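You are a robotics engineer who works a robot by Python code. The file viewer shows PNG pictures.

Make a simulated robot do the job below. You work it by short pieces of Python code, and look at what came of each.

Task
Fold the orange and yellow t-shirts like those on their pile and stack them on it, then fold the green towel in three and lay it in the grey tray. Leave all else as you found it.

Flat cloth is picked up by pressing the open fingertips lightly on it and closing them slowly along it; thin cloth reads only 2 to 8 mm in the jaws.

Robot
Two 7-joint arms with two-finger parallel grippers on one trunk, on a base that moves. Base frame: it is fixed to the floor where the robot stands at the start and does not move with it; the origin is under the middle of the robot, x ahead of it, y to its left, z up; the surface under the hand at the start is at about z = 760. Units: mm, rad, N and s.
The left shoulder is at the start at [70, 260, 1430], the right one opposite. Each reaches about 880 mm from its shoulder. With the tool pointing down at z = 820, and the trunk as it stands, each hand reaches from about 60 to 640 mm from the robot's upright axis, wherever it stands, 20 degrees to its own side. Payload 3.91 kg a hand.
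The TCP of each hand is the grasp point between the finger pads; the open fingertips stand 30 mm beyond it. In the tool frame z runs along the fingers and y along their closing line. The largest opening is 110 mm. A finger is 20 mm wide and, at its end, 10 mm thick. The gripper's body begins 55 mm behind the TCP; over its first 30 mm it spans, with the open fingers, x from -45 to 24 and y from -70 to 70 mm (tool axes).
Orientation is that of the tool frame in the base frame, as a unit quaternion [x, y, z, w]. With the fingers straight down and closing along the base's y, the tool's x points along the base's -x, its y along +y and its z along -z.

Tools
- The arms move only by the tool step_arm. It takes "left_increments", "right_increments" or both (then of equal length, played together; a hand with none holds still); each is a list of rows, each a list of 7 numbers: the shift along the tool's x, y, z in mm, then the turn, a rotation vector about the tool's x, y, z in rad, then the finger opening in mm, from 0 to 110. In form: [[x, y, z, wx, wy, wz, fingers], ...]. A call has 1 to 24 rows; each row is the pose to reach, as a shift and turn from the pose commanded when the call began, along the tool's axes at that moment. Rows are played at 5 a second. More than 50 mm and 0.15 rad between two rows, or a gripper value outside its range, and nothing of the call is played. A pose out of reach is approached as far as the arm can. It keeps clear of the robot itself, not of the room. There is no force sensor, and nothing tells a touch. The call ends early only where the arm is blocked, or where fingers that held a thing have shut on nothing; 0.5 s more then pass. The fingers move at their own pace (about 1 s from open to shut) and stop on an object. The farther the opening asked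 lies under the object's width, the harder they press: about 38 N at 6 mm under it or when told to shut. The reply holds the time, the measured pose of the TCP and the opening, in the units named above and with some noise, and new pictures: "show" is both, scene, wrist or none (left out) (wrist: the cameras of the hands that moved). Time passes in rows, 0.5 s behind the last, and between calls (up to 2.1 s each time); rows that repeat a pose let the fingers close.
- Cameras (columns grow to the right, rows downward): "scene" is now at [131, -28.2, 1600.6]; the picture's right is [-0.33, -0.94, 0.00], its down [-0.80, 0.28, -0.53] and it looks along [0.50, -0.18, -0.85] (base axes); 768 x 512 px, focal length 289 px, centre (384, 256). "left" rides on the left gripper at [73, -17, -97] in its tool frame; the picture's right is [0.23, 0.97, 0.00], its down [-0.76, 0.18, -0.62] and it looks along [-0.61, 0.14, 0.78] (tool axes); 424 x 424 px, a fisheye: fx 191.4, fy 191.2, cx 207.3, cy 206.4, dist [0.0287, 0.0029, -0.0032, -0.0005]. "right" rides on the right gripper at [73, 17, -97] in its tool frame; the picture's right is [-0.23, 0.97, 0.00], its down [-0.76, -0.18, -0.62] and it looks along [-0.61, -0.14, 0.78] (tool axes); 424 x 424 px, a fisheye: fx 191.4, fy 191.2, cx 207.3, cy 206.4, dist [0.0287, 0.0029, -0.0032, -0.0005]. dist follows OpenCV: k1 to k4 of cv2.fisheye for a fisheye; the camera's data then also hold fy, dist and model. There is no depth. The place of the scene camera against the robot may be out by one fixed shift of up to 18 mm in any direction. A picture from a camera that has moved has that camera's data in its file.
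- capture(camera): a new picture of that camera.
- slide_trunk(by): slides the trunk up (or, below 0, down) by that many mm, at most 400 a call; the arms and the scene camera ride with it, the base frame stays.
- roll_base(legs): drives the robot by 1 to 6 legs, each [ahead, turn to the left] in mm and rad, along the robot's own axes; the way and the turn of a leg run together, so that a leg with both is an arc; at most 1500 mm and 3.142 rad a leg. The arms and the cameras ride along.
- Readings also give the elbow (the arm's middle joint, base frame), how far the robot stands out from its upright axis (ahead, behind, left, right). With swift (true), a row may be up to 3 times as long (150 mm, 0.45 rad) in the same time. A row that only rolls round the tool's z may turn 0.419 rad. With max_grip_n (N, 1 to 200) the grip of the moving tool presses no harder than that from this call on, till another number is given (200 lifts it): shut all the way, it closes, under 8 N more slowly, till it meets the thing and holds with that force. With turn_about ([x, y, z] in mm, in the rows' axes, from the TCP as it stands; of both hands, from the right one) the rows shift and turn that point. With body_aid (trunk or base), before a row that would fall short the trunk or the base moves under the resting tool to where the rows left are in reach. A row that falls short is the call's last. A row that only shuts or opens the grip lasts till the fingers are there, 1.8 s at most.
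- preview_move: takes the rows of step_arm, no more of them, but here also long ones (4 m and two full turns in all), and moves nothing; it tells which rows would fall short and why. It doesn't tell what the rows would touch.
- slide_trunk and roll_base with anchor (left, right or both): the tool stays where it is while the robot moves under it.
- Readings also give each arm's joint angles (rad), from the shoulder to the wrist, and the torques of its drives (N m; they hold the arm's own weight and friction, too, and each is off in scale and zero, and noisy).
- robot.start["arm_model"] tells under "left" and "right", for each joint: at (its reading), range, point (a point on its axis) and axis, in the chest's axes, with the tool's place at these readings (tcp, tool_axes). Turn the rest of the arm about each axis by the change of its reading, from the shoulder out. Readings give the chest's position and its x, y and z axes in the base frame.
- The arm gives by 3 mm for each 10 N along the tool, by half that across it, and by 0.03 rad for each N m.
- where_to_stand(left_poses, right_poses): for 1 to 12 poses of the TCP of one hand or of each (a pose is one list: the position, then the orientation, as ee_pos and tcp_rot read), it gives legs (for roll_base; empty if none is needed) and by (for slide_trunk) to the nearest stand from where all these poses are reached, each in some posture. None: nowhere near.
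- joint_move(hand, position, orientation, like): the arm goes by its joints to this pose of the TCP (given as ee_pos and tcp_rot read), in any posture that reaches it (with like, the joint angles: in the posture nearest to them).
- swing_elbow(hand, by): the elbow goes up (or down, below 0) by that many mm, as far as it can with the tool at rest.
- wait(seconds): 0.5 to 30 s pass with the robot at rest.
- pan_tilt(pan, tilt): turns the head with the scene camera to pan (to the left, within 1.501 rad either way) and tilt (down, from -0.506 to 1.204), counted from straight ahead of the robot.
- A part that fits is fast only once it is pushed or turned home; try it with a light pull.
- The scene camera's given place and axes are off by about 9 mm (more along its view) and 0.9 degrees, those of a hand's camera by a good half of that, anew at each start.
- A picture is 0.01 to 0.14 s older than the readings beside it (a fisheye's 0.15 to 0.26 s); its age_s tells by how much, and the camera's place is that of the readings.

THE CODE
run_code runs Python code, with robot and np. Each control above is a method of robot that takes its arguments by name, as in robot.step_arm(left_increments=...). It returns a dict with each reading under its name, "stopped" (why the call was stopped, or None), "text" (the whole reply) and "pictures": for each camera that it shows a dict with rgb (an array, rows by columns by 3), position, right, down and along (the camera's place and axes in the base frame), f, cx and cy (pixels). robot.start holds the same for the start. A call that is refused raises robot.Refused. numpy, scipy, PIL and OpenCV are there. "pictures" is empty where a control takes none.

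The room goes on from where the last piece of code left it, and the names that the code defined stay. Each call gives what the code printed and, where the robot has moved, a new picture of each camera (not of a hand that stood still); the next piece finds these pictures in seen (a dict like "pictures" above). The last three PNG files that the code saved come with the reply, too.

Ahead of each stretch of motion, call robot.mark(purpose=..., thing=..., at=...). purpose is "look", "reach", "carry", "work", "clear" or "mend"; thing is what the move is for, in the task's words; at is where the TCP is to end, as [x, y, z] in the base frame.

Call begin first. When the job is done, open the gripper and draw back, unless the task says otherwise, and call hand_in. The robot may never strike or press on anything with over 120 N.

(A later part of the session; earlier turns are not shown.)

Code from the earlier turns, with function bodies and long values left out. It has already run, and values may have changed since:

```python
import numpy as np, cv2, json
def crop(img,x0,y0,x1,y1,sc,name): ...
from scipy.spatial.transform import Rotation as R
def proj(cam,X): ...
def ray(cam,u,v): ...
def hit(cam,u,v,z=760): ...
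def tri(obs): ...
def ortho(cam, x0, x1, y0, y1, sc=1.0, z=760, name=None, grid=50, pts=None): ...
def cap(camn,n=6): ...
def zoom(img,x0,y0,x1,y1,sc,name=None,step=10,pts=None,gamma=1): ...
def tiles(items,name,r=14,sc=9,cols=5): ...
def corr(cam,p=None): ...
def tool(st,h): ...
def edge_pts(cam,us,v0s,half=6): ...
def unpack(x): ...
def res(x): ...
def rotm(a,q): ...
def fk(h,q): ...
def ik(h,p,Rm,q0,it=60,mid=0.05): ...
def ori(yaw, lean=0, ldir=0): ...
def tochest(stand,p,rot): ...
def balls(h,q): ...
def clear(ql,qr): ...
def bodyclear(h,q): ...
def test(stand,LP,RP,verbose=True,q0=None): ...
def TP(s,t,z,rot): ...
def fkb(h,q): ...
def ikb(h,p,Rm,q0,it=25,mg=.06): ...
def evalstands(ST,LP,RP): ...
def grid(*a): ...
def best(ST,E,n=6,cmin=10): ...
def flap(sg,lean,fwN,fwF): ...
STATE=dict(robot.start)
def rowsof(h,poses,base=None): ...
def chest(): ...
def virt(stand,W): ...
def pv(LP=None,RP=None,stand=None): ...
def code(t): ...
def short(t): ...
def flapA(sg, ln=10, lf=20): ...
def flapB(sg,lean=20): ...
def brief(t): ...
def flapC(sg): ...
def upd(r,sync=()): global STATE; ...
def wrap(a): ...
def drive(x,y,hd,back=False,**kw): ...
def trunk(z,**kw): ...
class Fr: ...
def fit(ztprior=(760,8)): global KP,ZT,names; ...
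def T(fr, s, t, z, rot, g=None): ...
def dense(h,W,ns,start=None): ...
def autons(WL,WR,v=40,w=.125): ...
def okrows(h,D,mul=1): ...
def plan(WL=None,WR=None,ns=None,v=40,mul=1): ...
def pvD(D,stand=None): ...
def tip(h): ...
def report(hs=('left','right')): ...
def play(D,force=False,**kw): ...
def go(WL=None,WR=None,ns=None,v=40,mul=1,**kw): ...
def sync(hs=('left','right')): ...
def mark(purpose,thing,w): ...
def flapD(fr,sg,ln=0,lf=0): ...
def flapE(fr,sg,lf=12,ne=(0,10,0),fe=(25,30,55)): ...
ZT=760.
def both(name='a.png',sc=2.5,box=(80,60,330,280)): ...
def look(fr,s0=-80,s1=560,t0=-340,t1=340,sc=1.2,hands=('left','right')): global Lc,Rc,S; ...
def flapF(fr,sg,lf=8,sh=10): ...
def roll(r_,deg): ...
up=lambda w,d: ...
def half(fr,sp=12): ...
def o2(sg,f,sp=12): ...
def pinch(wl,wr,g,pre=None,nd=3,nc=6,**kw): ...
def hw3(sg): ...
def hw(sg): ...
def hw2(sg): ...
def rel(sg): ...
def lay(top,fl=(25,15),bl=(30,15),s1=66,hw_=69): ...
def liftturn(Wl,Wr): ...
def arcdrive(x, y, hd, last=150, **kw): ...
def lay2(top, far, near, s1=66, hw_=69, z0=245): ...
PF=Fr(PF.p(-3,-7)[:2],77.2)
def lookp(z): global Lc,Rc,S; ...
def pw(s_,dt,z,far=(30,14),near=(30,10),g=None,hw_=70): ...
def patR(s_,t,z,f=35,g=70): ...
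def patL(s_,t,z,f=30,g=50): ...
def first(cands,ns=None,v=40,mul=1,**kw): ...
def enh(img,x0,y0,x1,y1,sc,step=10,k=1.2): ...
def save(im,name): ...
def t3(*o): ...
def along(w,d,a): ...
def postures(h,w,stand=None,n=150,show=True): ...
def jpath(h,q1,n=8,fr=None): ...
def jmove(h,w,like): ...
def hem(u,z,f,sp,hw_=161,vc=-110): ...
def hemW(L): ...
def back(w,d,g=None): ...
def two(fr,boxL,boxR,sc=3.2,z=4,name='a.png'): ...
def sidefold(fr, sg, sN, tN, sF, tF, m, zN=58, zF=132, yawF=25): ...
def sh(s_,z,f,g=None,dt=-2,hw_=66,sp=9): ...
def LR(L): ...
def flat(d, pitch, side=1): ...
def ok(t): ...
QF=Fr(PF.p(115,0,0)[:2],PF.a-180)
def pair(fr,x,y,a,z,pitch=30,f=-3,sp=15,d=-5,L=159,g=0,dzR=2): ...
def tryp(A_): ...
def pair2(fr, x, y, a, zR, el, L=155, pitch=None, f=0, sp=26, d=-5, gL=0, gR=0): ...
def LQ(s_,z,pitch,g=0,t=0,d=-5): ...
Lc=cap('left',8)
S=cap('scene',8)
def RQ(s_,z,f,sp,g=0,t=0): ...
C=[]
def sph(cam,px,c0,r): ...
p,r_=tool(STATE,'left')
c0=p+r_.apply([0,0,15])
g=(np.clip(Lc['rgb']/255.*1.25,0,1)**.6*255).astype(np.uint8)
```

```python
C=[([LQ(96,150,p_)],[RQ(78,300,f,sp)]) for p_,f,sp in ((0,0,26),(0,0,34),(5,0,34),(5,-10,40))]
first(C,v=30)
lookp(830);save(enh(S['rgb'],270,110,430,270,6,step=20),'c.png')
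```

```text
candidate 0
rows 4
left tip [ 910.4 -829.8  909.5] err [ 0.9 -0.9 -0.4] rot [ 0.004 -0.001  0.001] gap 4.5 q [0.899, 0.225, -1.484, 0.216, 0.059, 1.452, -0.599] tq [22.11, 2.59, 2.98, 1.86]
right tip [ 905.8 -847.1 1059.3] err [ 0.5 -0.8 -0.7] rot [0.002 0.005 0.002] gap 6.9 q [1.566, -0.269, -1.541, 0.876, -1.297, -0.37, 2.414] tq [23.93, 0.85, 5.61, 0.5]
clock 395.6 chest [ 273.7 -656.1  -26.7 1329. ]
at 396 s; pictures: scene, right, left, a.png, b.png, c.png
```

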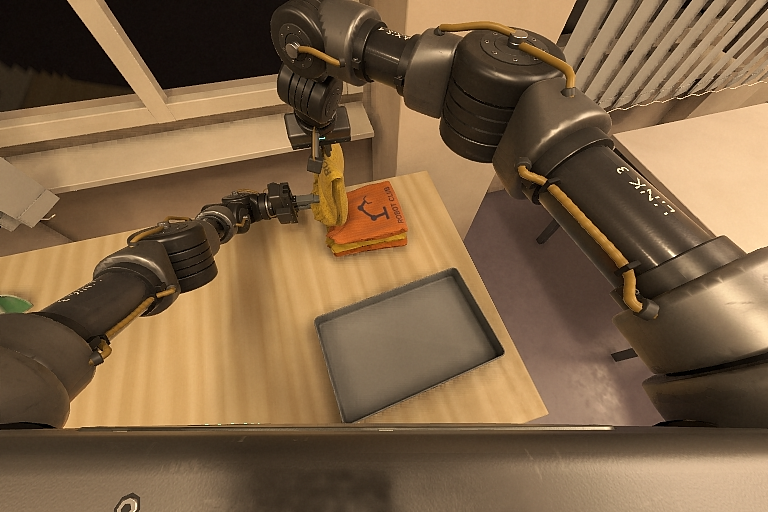

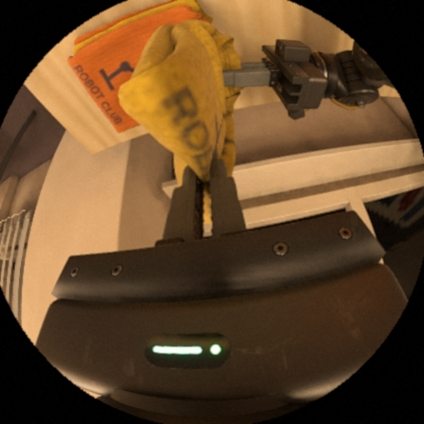

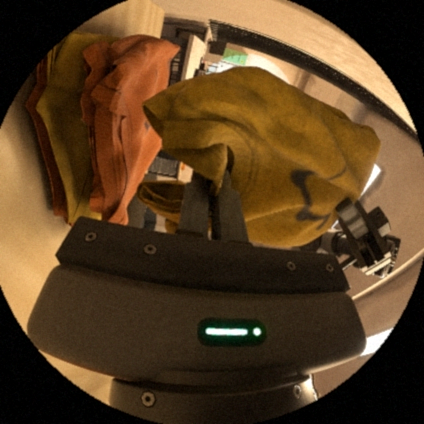

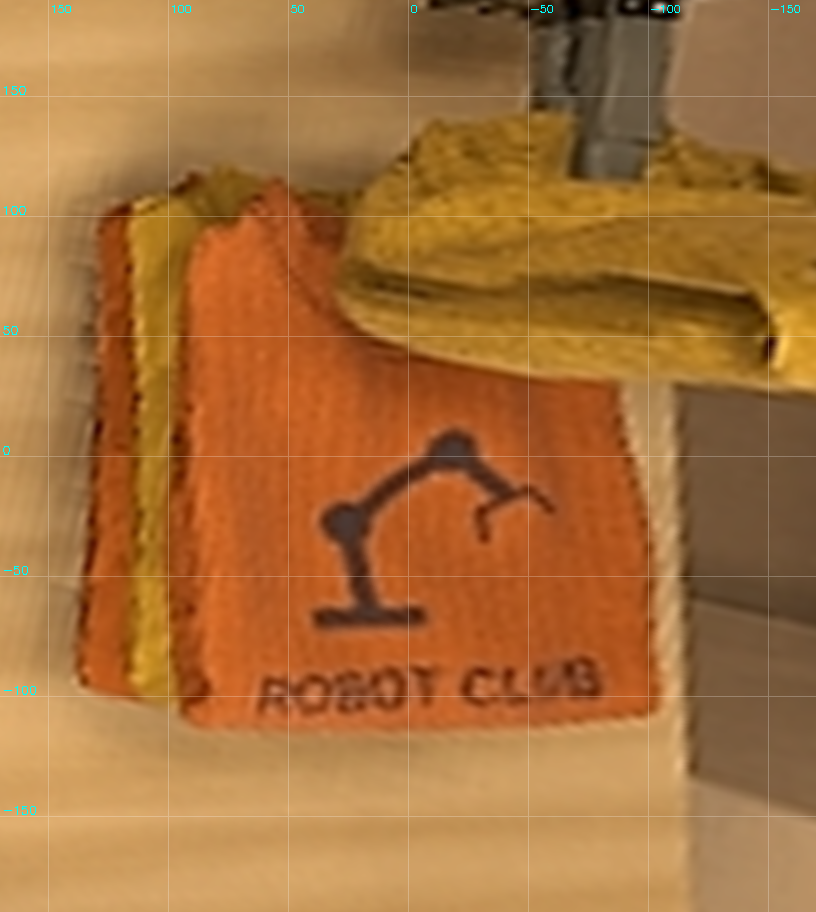

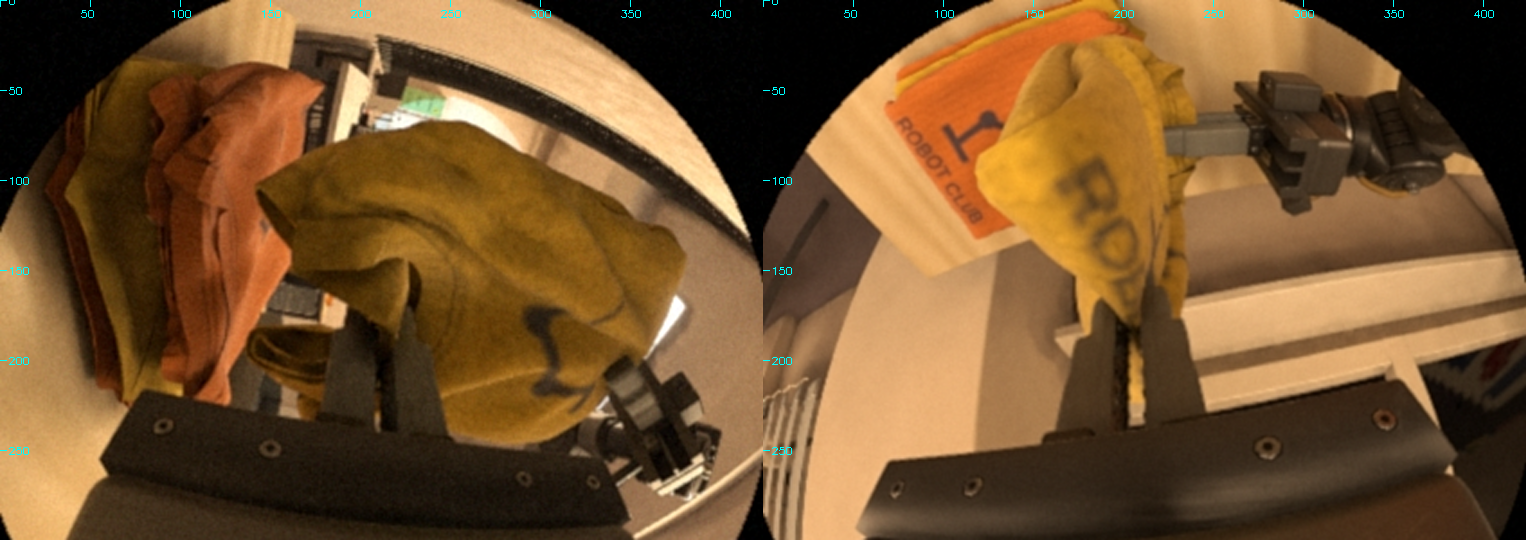

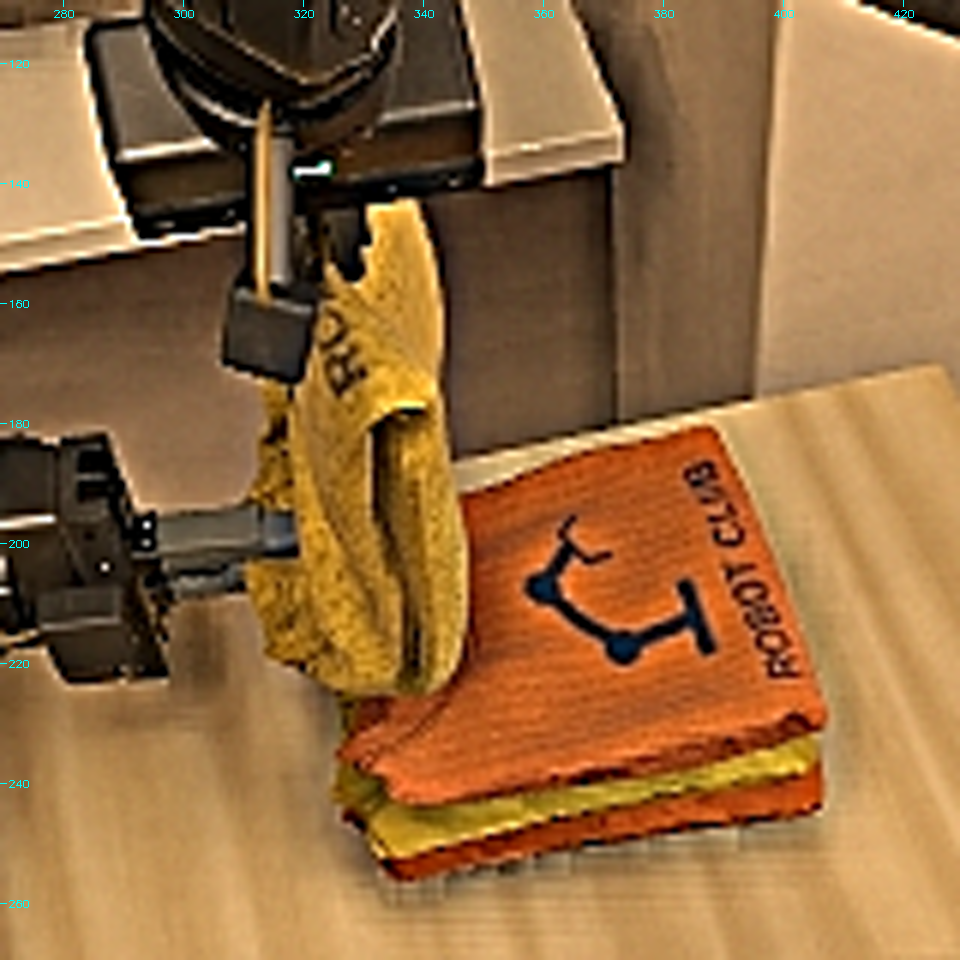

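```python
go([LQ(92,132,4),LQ(68,108,8),LQ(40,90,10)],[RQ(45,272,0,26),RQ(-8,235,0,24),RQ(-52,208,0,22)],ns=[2,3,3])
lookp(830);save(enh(S['rgb'],290,130,450,270,6,step=20),'c.png')
```

```text
NOT PLAYED: left hand would fall short: row 3, 4, 5, 6, 7, 8 (row 3: the arm is stretched; short by 11.0 mm and 0.035 rad; the last pose is in reach with the trunk moved by -150.0 mm; with body_aid the robot looks for a place from which the rows are in reach)
at 397 s; pictures: scene, a.png, b.png, c.png
```

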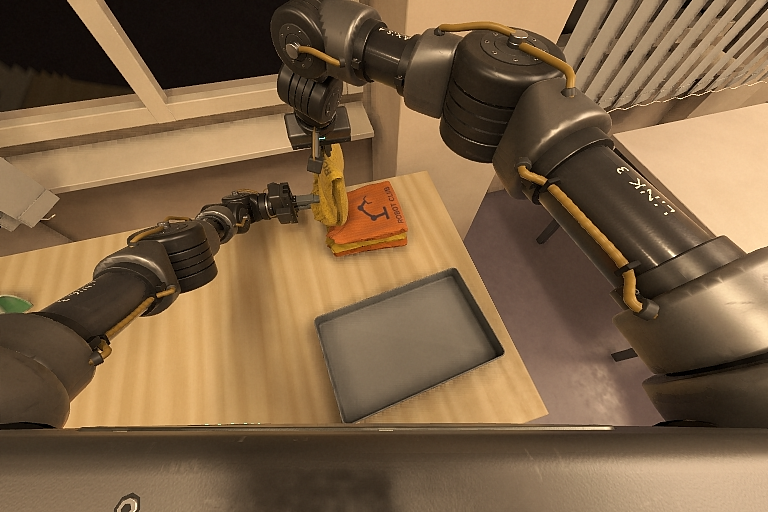

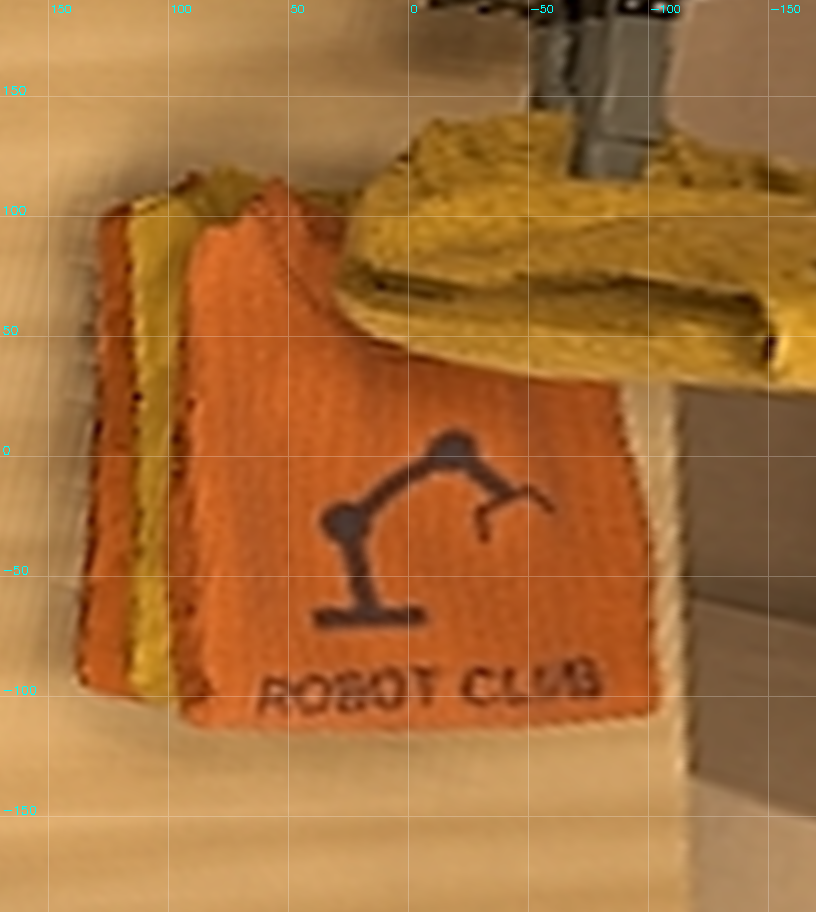

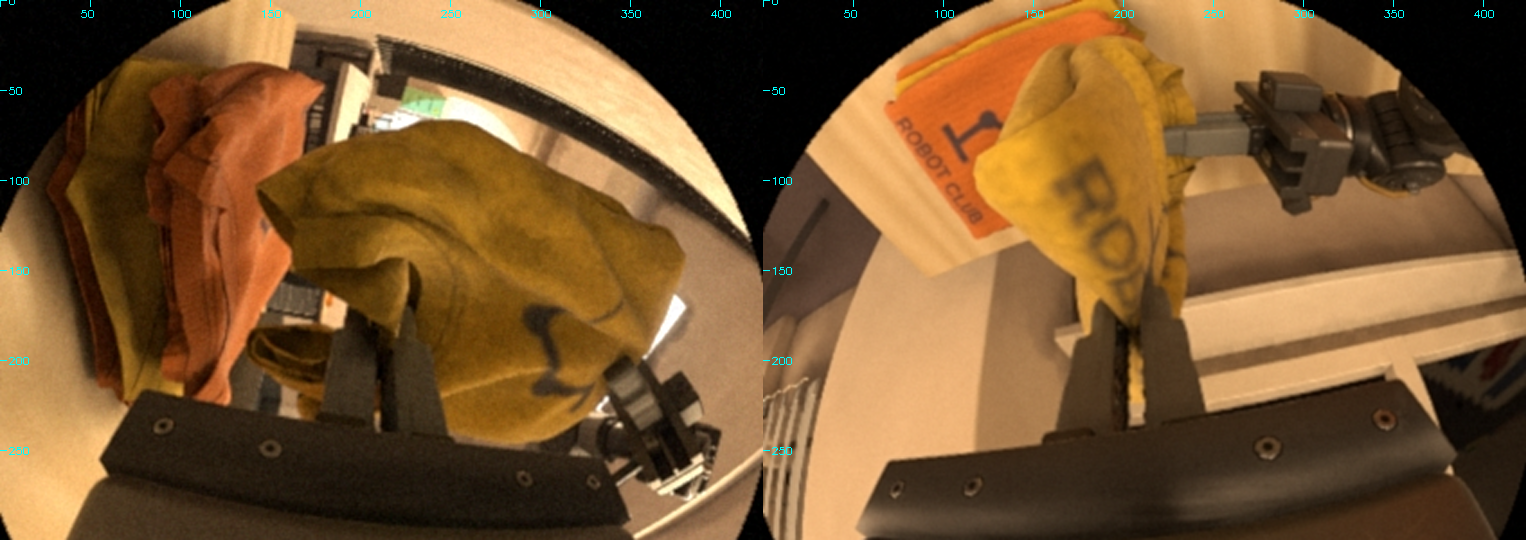

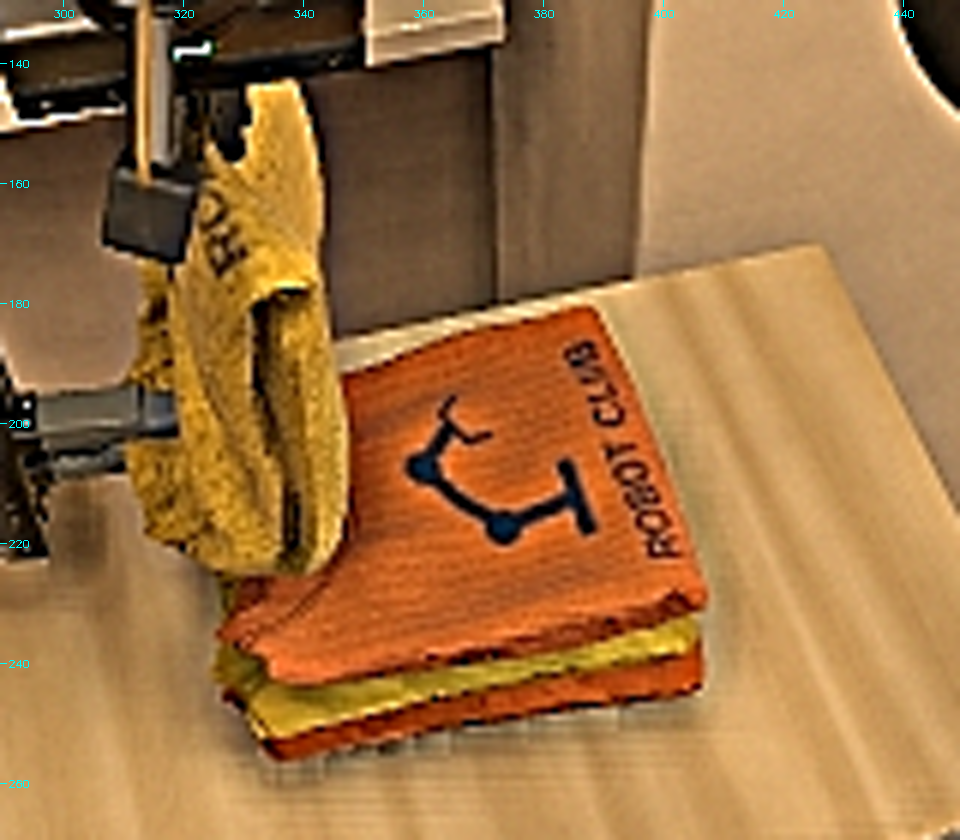

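```python
RR=[RQ(45,272,0,26),RQ(-8,235,0,24),RQ(-52,208,0,22)]
C=[([LQ(92,132,p_*.4,d=d_*.3-3.5),LQ(68,108,p_*.8,d=d_*.7-1.5),LQ(40,90,p_,d=d_)],RR) for p_,d_ in ((20,3),(24,5),(26,10),(30,12))]
first(C,ns=[2,3,3])
lookp(830);save(enh(S['rgb'],290,130,450,270,6,step=20),'c.png')
```

```text
candidate 0
rows 8
left tip [ 898.2 -883.5  849.8] err [ 1.2 -0.  -0.3] rot [-0.001  0.003  0.   ] gap 4.5 q [0.953, 0.342, -1.656, 0.712, -0.049, 0.763, -0.618] tq [22.73, 1.34, 4.7, 1.52]
right tip [ 876.6 -973.6  967.4] err [-0.  -0.5 -0.6] rot [0.002 0.001 0.003] gap 6.9 q [1.428, 0.009, -1.607, 0.997, -1.162, -0.347, 2.243] tq [25.85, -0.14, 6.53, 0.25]
clock 399.0 chest [ 273.7 -655.4  -26.7 1328.8]
at 399 s; pictures: scene, right, left, a.png, b.png, c.png
```

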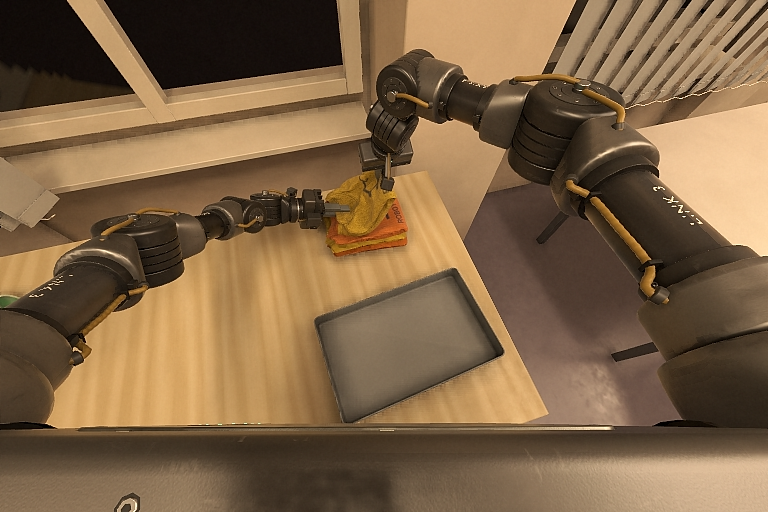

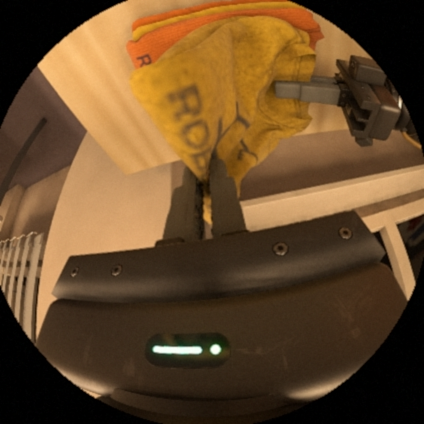

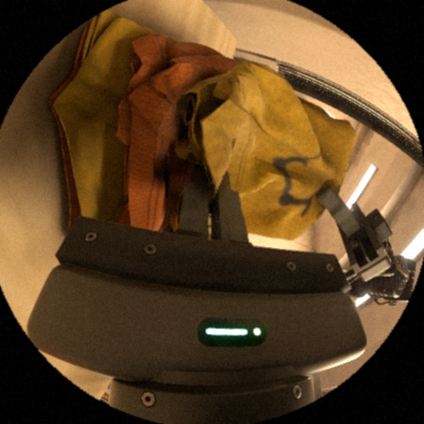

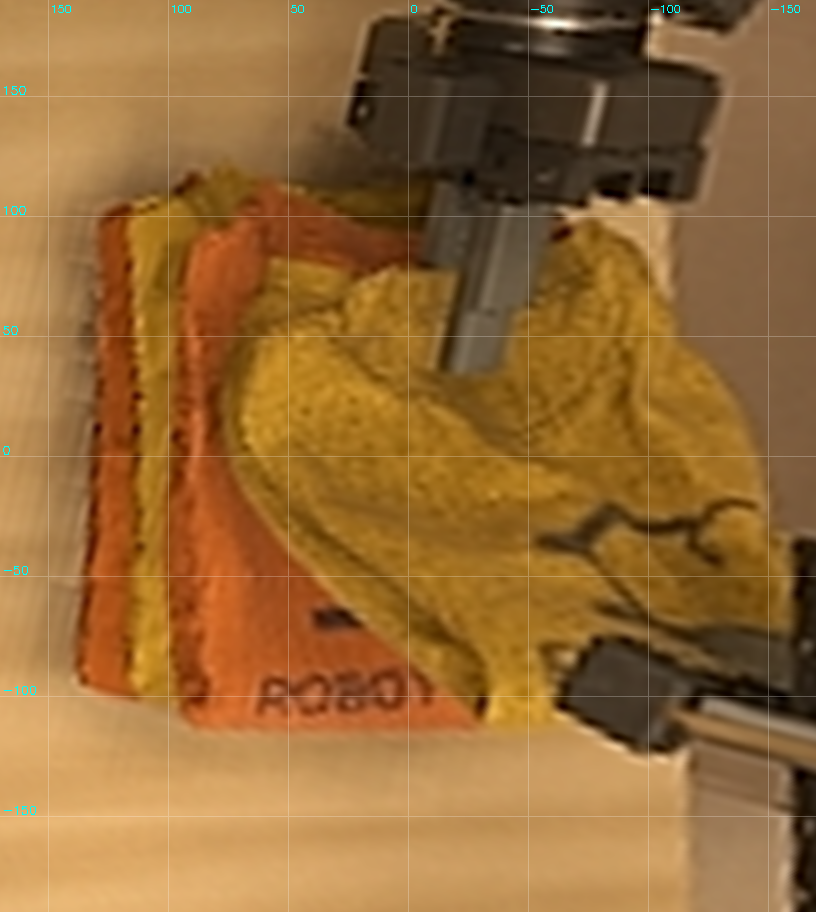

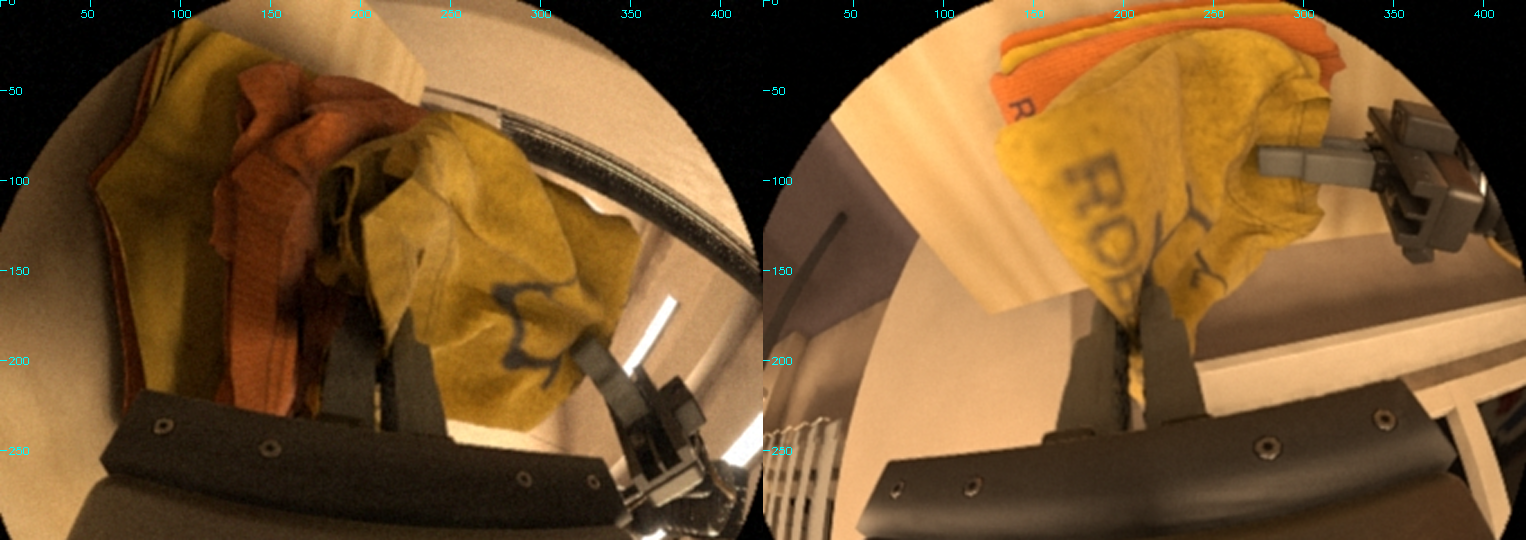

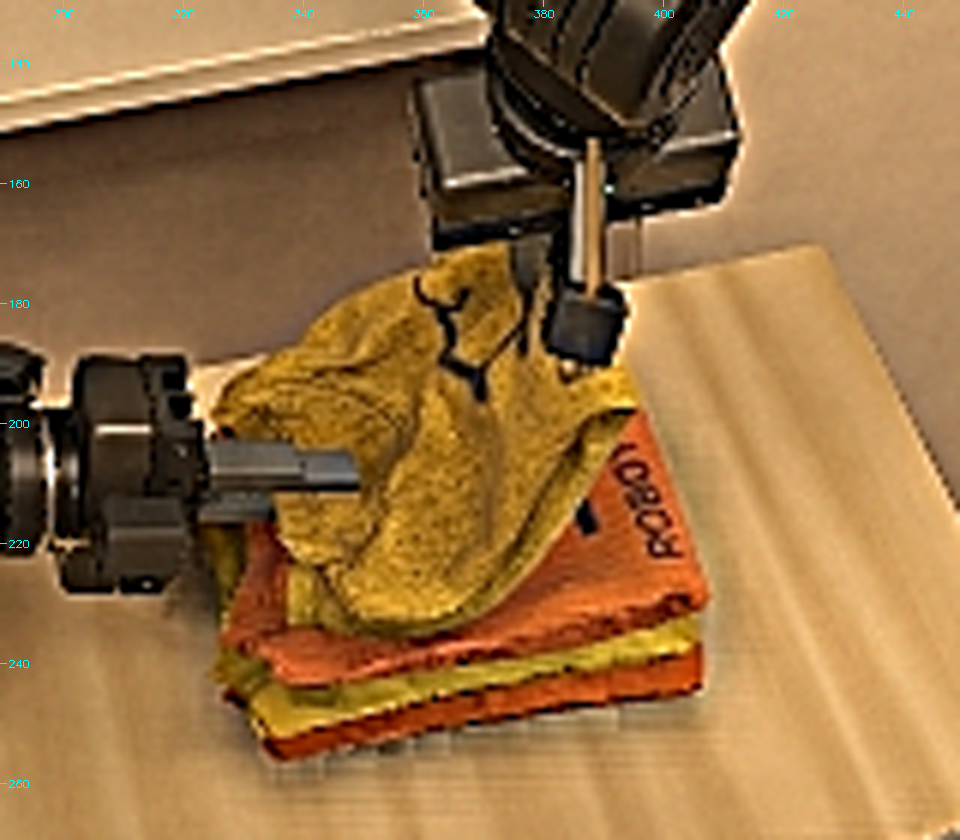

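```python
mark('carry','yellow t-shirt',RQ(-77,80,-10,20))
go([LQ(62,88,20,d=0),LQ(82,86,20,d=-2),LQ(83,86,20,d=-2)],[RQ(-58,170,-4,22),RQ(-64,122,-10,20),RQ(-77,82,-20,20)],ns=[2,3,3])
lookp(835);save(enh(S['rgb'],290,150,450,270,6,step=20),'c.png')
```

```text
rows 8
left tip [ 907.5 -843.1  845.7] err [ 0.9 -1.5 -0.4] rot [-0.001 -0.    -0.001] gap 4.5 q [0.965, 0.344, -1.709, 0.572, -0.061, 0.974, -0.649] tq [21.37, 2.67, 5.28, 0.36]
right tip [ 871.  -998.5  841.1] err [-0.1 -1.  -0.9] rot [ 0.005  0.002 -0.003] gap 6.8 q [1.175, 0.087, -1.559, 0.696, -0.808, -0.009, 1.908] tq [24.74, -0.77, 5.61, 1.18]
clock 401.5 chest [ 273.4 -656.2  -26.7 1328.8]
at 402 s; pictures: scene, right, left, a.png, b.png, c.png
```

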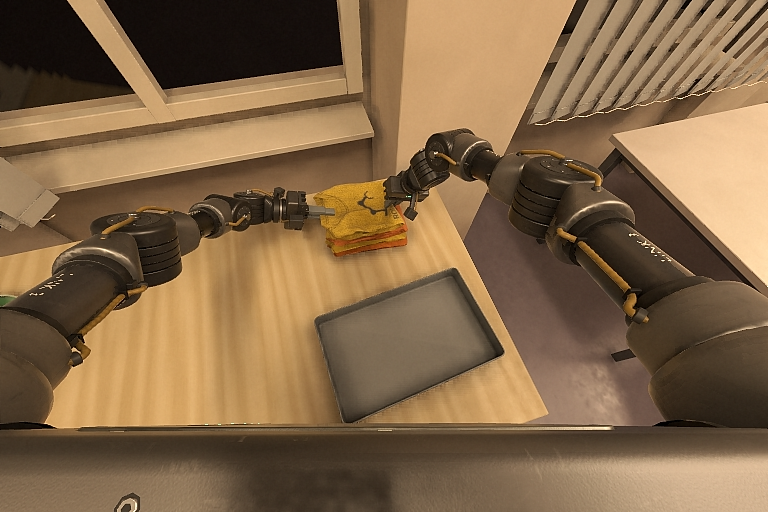

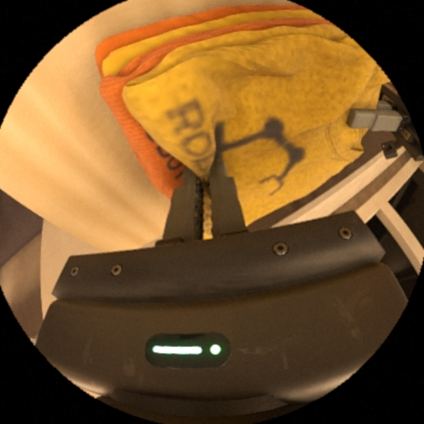

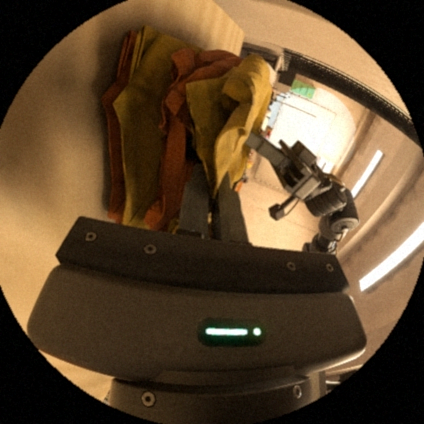

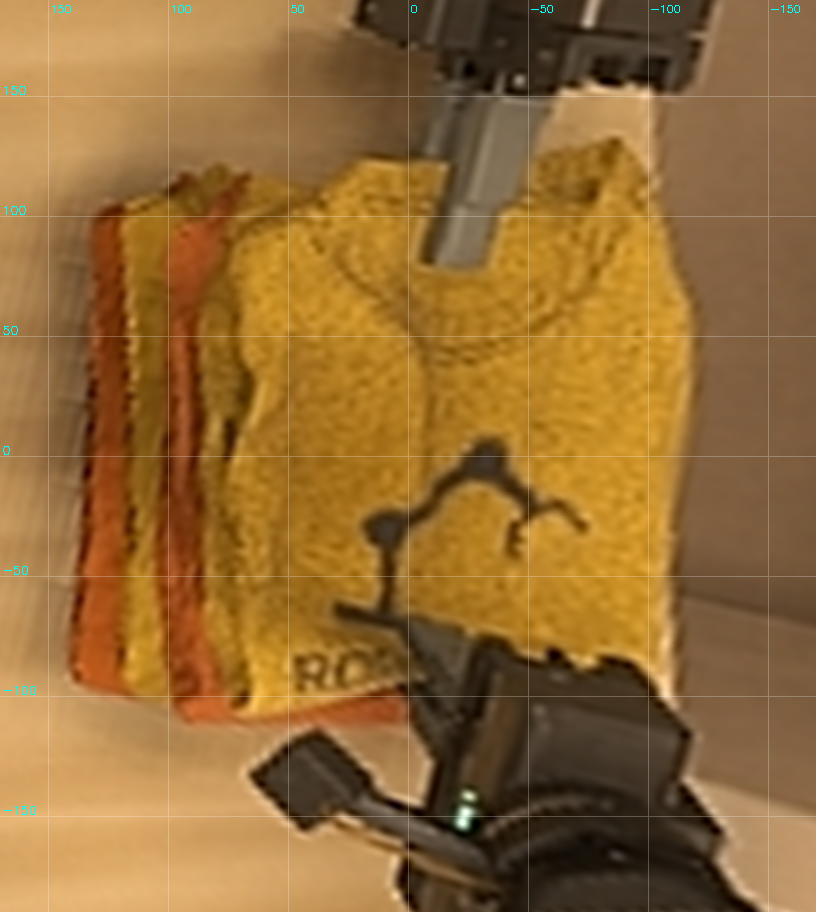

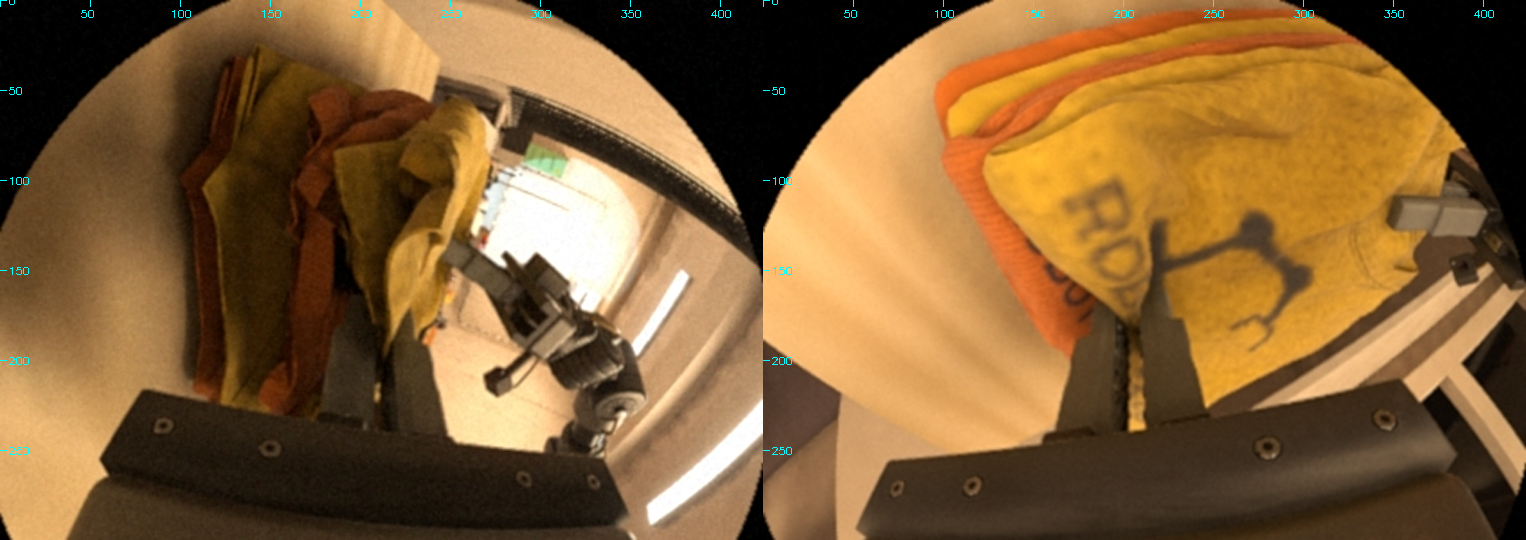

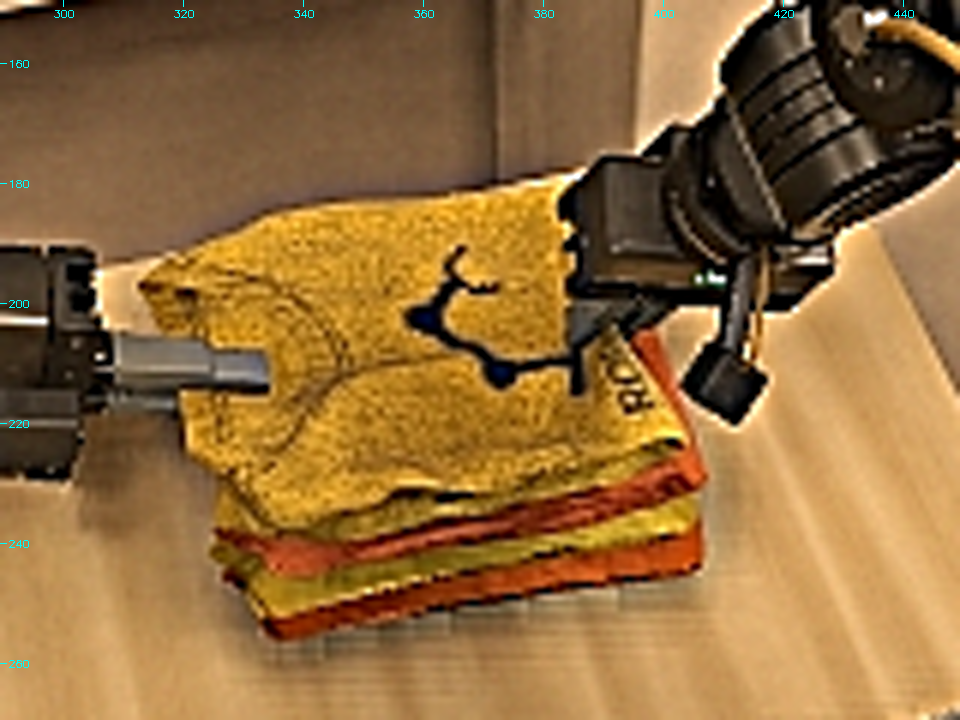

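```python
mark('clear','yellow t-shirt',LQ(160,125,22))
rr=RQ(-77,82,-20,20)
WL=[LQ(84,91,20,18,d=-2),LQ(135,98,20,20,d=-2),LQ(160,120,24,30,d=-2),LQ(175,135,28,36,d=0),LQ(185,145,30,36,d=0),LQ(190,150,32,36,d=0)]
WR=[rr,rr,RQ(-82,85,-14,20,22),RQ(-92,84,-4,18,28),RQ(-132,82,0,18,28),RQ(-135,135,0,22,36)]
go(WL,WR,ns=[2,3,2,1,3,2])
lookp(850);save(enh(S['rgb'],290,150,450,270,6,step=20),'c.png')
```

```text
rows 14
left tip [ 930.8 -738.7  910.5] err [ 0.6 -1.4  0.4] rot [-0.005  0.004 -0.001] gap 35.5 q [1.189, 0.735, -1.815, 1.157, -0.244, 0.675, -0.634] tq [21.96, 4.4, 6.73, 1.35]
right tip [  858.3 -1054.6   893.8] err [-0.  -0.6 -1.2] rot [ 0.002 -0.001  0.001] gap 35.9 q [1.332, 0.14, -1.7, 0.948, -0.963, -0.293, 2.07] tq [25.25, -0.25, 6.06, -0.19]
clock 405.8 chest [ 273.9 -655.7  -26.7 1329. ]
at 406 s; pictures: scene, right, left, a.png, b.png, c.png
```

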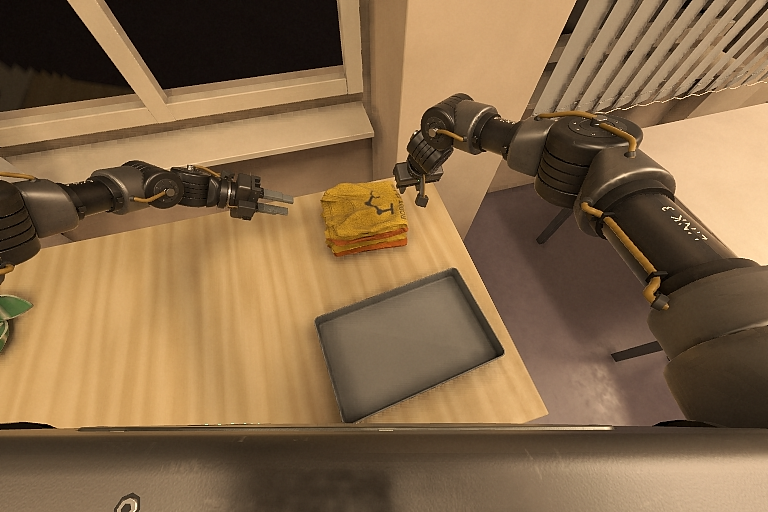

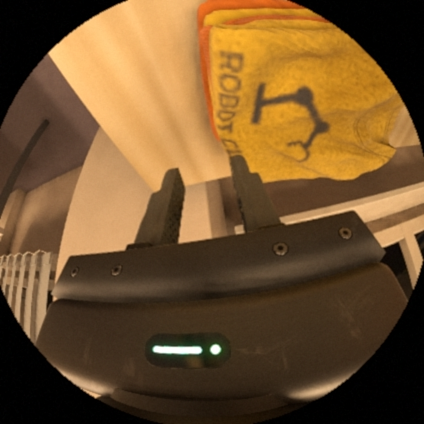

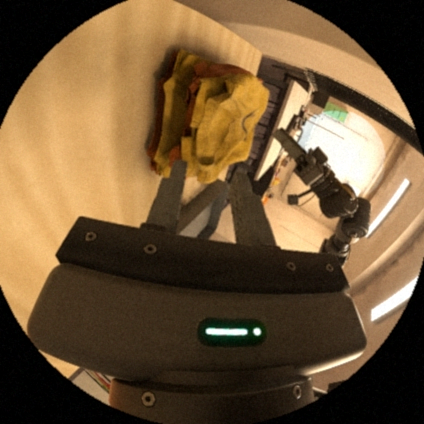

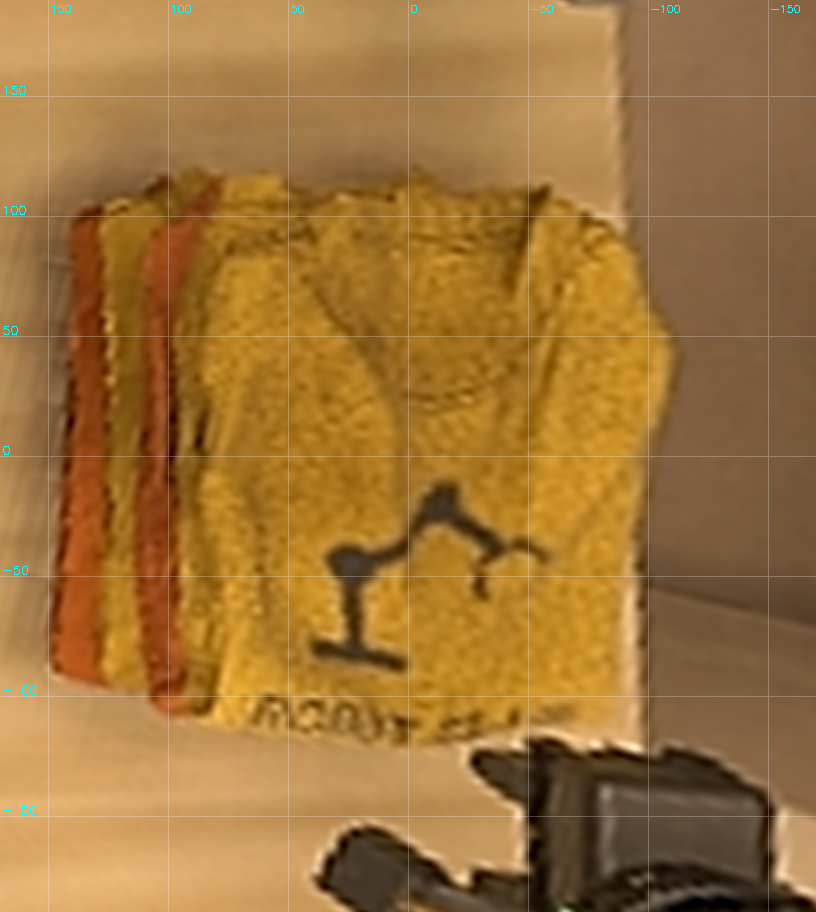

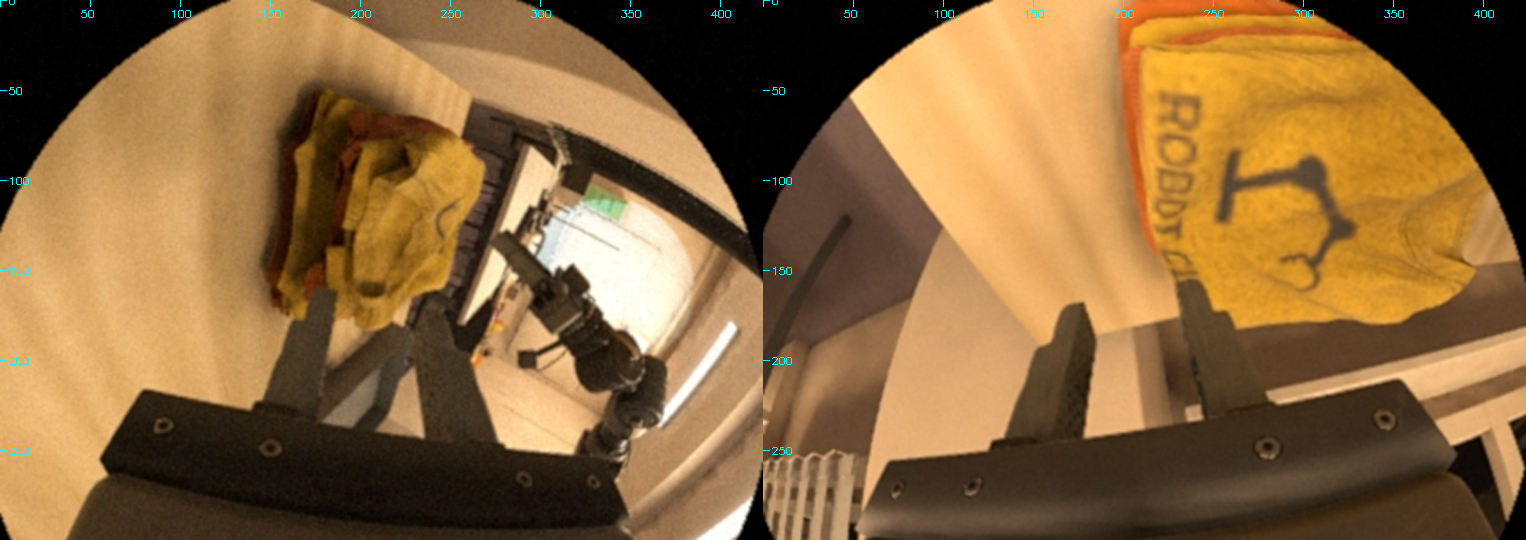

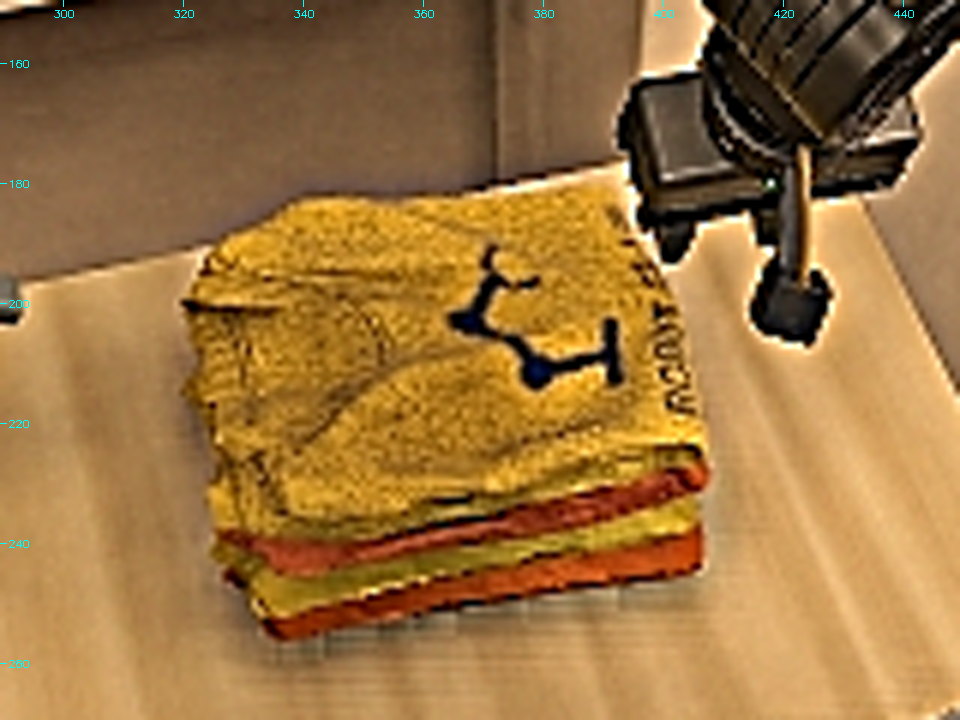

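```python
S=cap('scene',8);Lc=cap('left',6);Rc=cap('right',6)
g=(np.clip(Lc['rgb']/255.*1.3,0,1)**.6*255).astype(np.uint8)
save([enh(g,140,40,290,200,5),enh(Rc['rgb'],190,0,410,200,4)],'a.png')
def p3(*o):
    X,e=tri([(corr(c),u,v) for c,u,v in o]);return (PF.inv(X)-[0,0,ZT]).round(1),np.round(e,1).tolist()
print('joint1',p3((S,379,212),(Rc,305,95)));print('joint2',p3((S,367.5,202.7),(Rc,321,126)));print('base',p3((S,391.5,208),(Rc,259,102)))
print('neck',p3((S,353.5,208),(Rc,353,137)))
```

```text
joint1 (array([-44.5,  25.8,  91.3]), [0.5, 0.5])
joint2 (array([-20. , -12.8,  90.9]), [1.4, 1.4])
base (array([-83.2,  21.2,  90.2]), [1.0, 1.0])
neck (array([ 21.3, -15.9,  92.4]), [9.5, 9.5])
at 406 s; pictures: a.png
```

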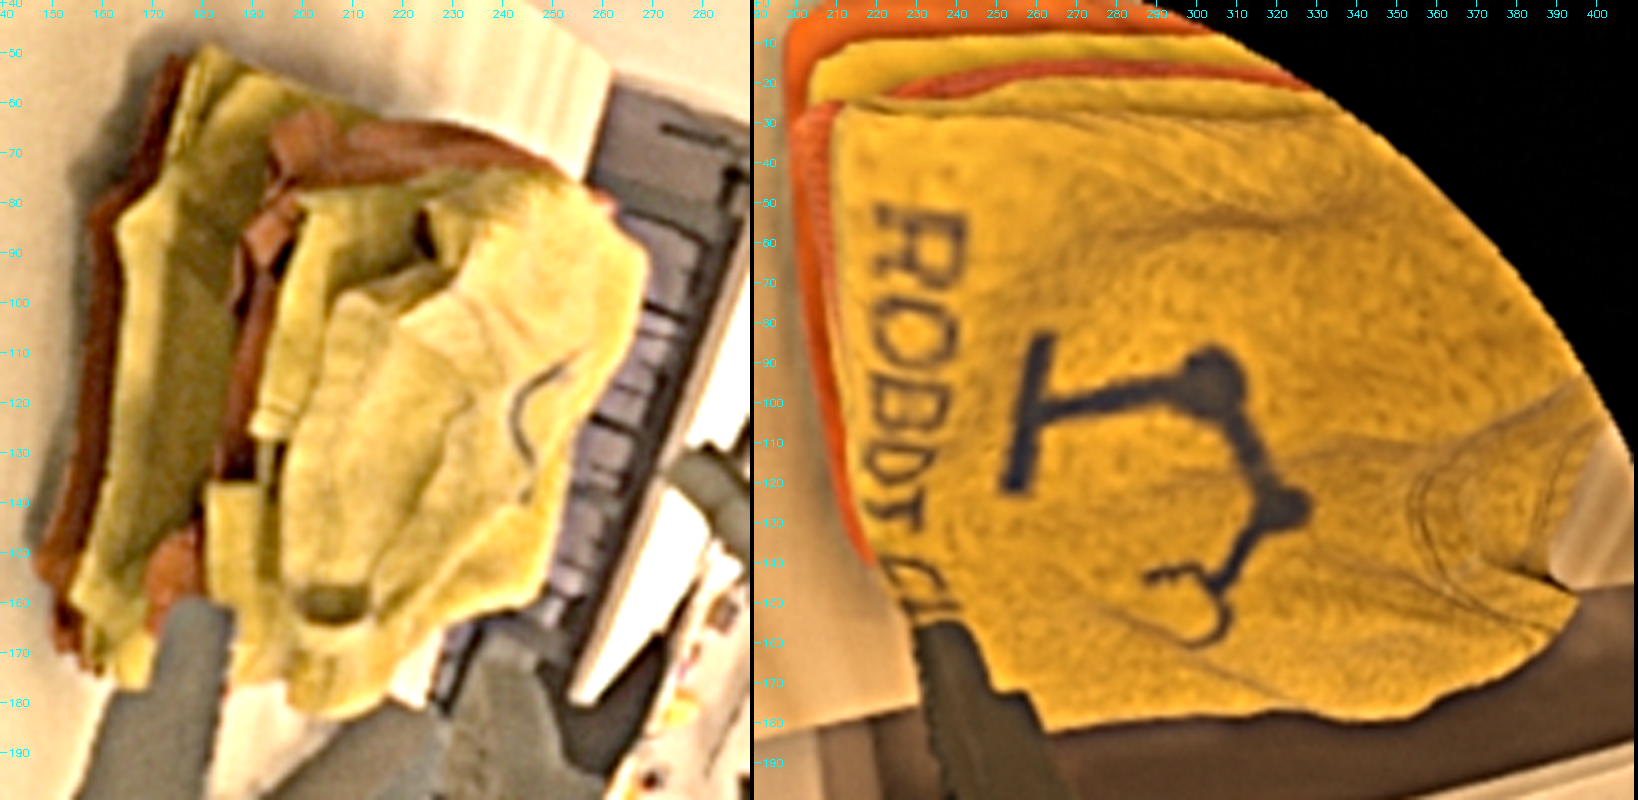

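```python
print('far sh',p3((S,341,183),(Lc,268,91)),p3((S,341,183),(Rc,345,180)))
print('near ridge',p3((S,366,226),(Rc,300,54)))
def PL(s_,t,z,p_=30,d=20,g=0): return T(PF,s_,t,z,R.from_euler('z',180,degrees=True)*flat(d,p_),g)
for p_,d in ((30,20),(35,30),(40,35)):
    print(p_,d,ok(pvD(plan([PL(25,-62,135,p_,d),PL(25,-62,78,p_,d)],[T(PF,0,48,135,ori(-90,40,-90),50),T(PF,0,48,78,ori(-90,40,-90),50)]))))
```

```text
far sh (array([ 42.8, -71. , 133.1]), [2.7, 2.7]) (array([  40.9, -100.3,  100.9]), [1.6, 1.6])
near ridge (array([-9.7, 28.1, 22.7]), [9.9, 9.9])
30 20 OK
35 30 OK
40 35 OK
at 406 s; pictures: scene
```

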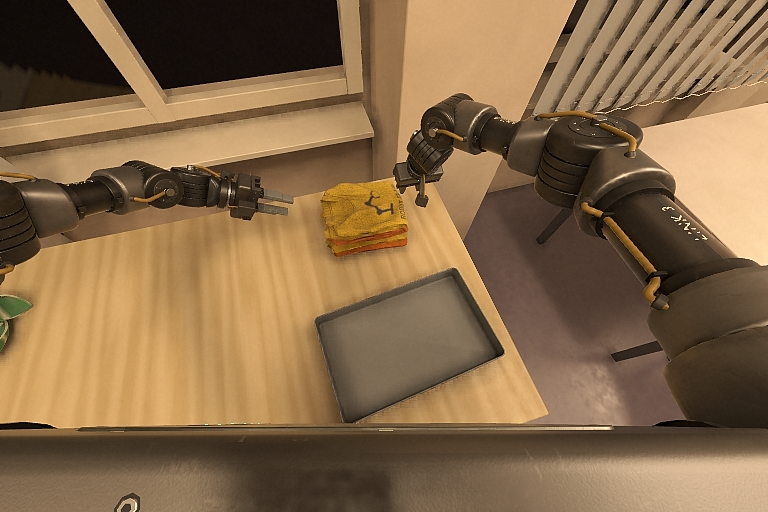

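```python
oP=ori(-90,40,-90)
WL=[PL(90,-45,160,28,12),PL(22,-66,140,26,20),PL(22,-68,80,24,20),PL(22,-68,80,24,20),PL(32,-64,150,28,18)]
WR=[T(PF,-60,30,150,ori(-90,33,-90),50),T(PF,10,48,135,oP,50),T(PF,10,48,78,oP,50),T(PF,10,48,78,oP,50),T(PF,-10,70,150,oP,50)]
mark('work','pile of t-shirts',WL[2])
go(WL,WR,ns=[2,2,3,1,2])
lookp(850);save(enh(S['rgb'],290,150,450,270,6,step=20),'c.png')
```

```text
rows 12
left tip [ 958.2 -905.9  909.5] err [ 0.5 -0.6 -0.4] rot [ 0.003 -0.    -0.002] gap 0.0 q [1.108, 0.424, -1.665, 0.993, -0.133, 0.305, -0.412] tq [23.11, 2.91, 7.18, 1.69]
right tip [ 817.9 -917.5  909. ] err [ 0.2 -0.8 -1. ] rot [ 0.001 -0.    -0.002] gap 49.9 q [1.237, 0.134, -1.724, 1.531, -0.904, -0.925, 2.438] tq [21.62, -1.42, 7.67, 1.32]
clock 409.3 chest [ 273.9 -656.2  -26.7 1328.5]
at 409 s; pictures: scene, right, left, a.png, b.png, c.png
```

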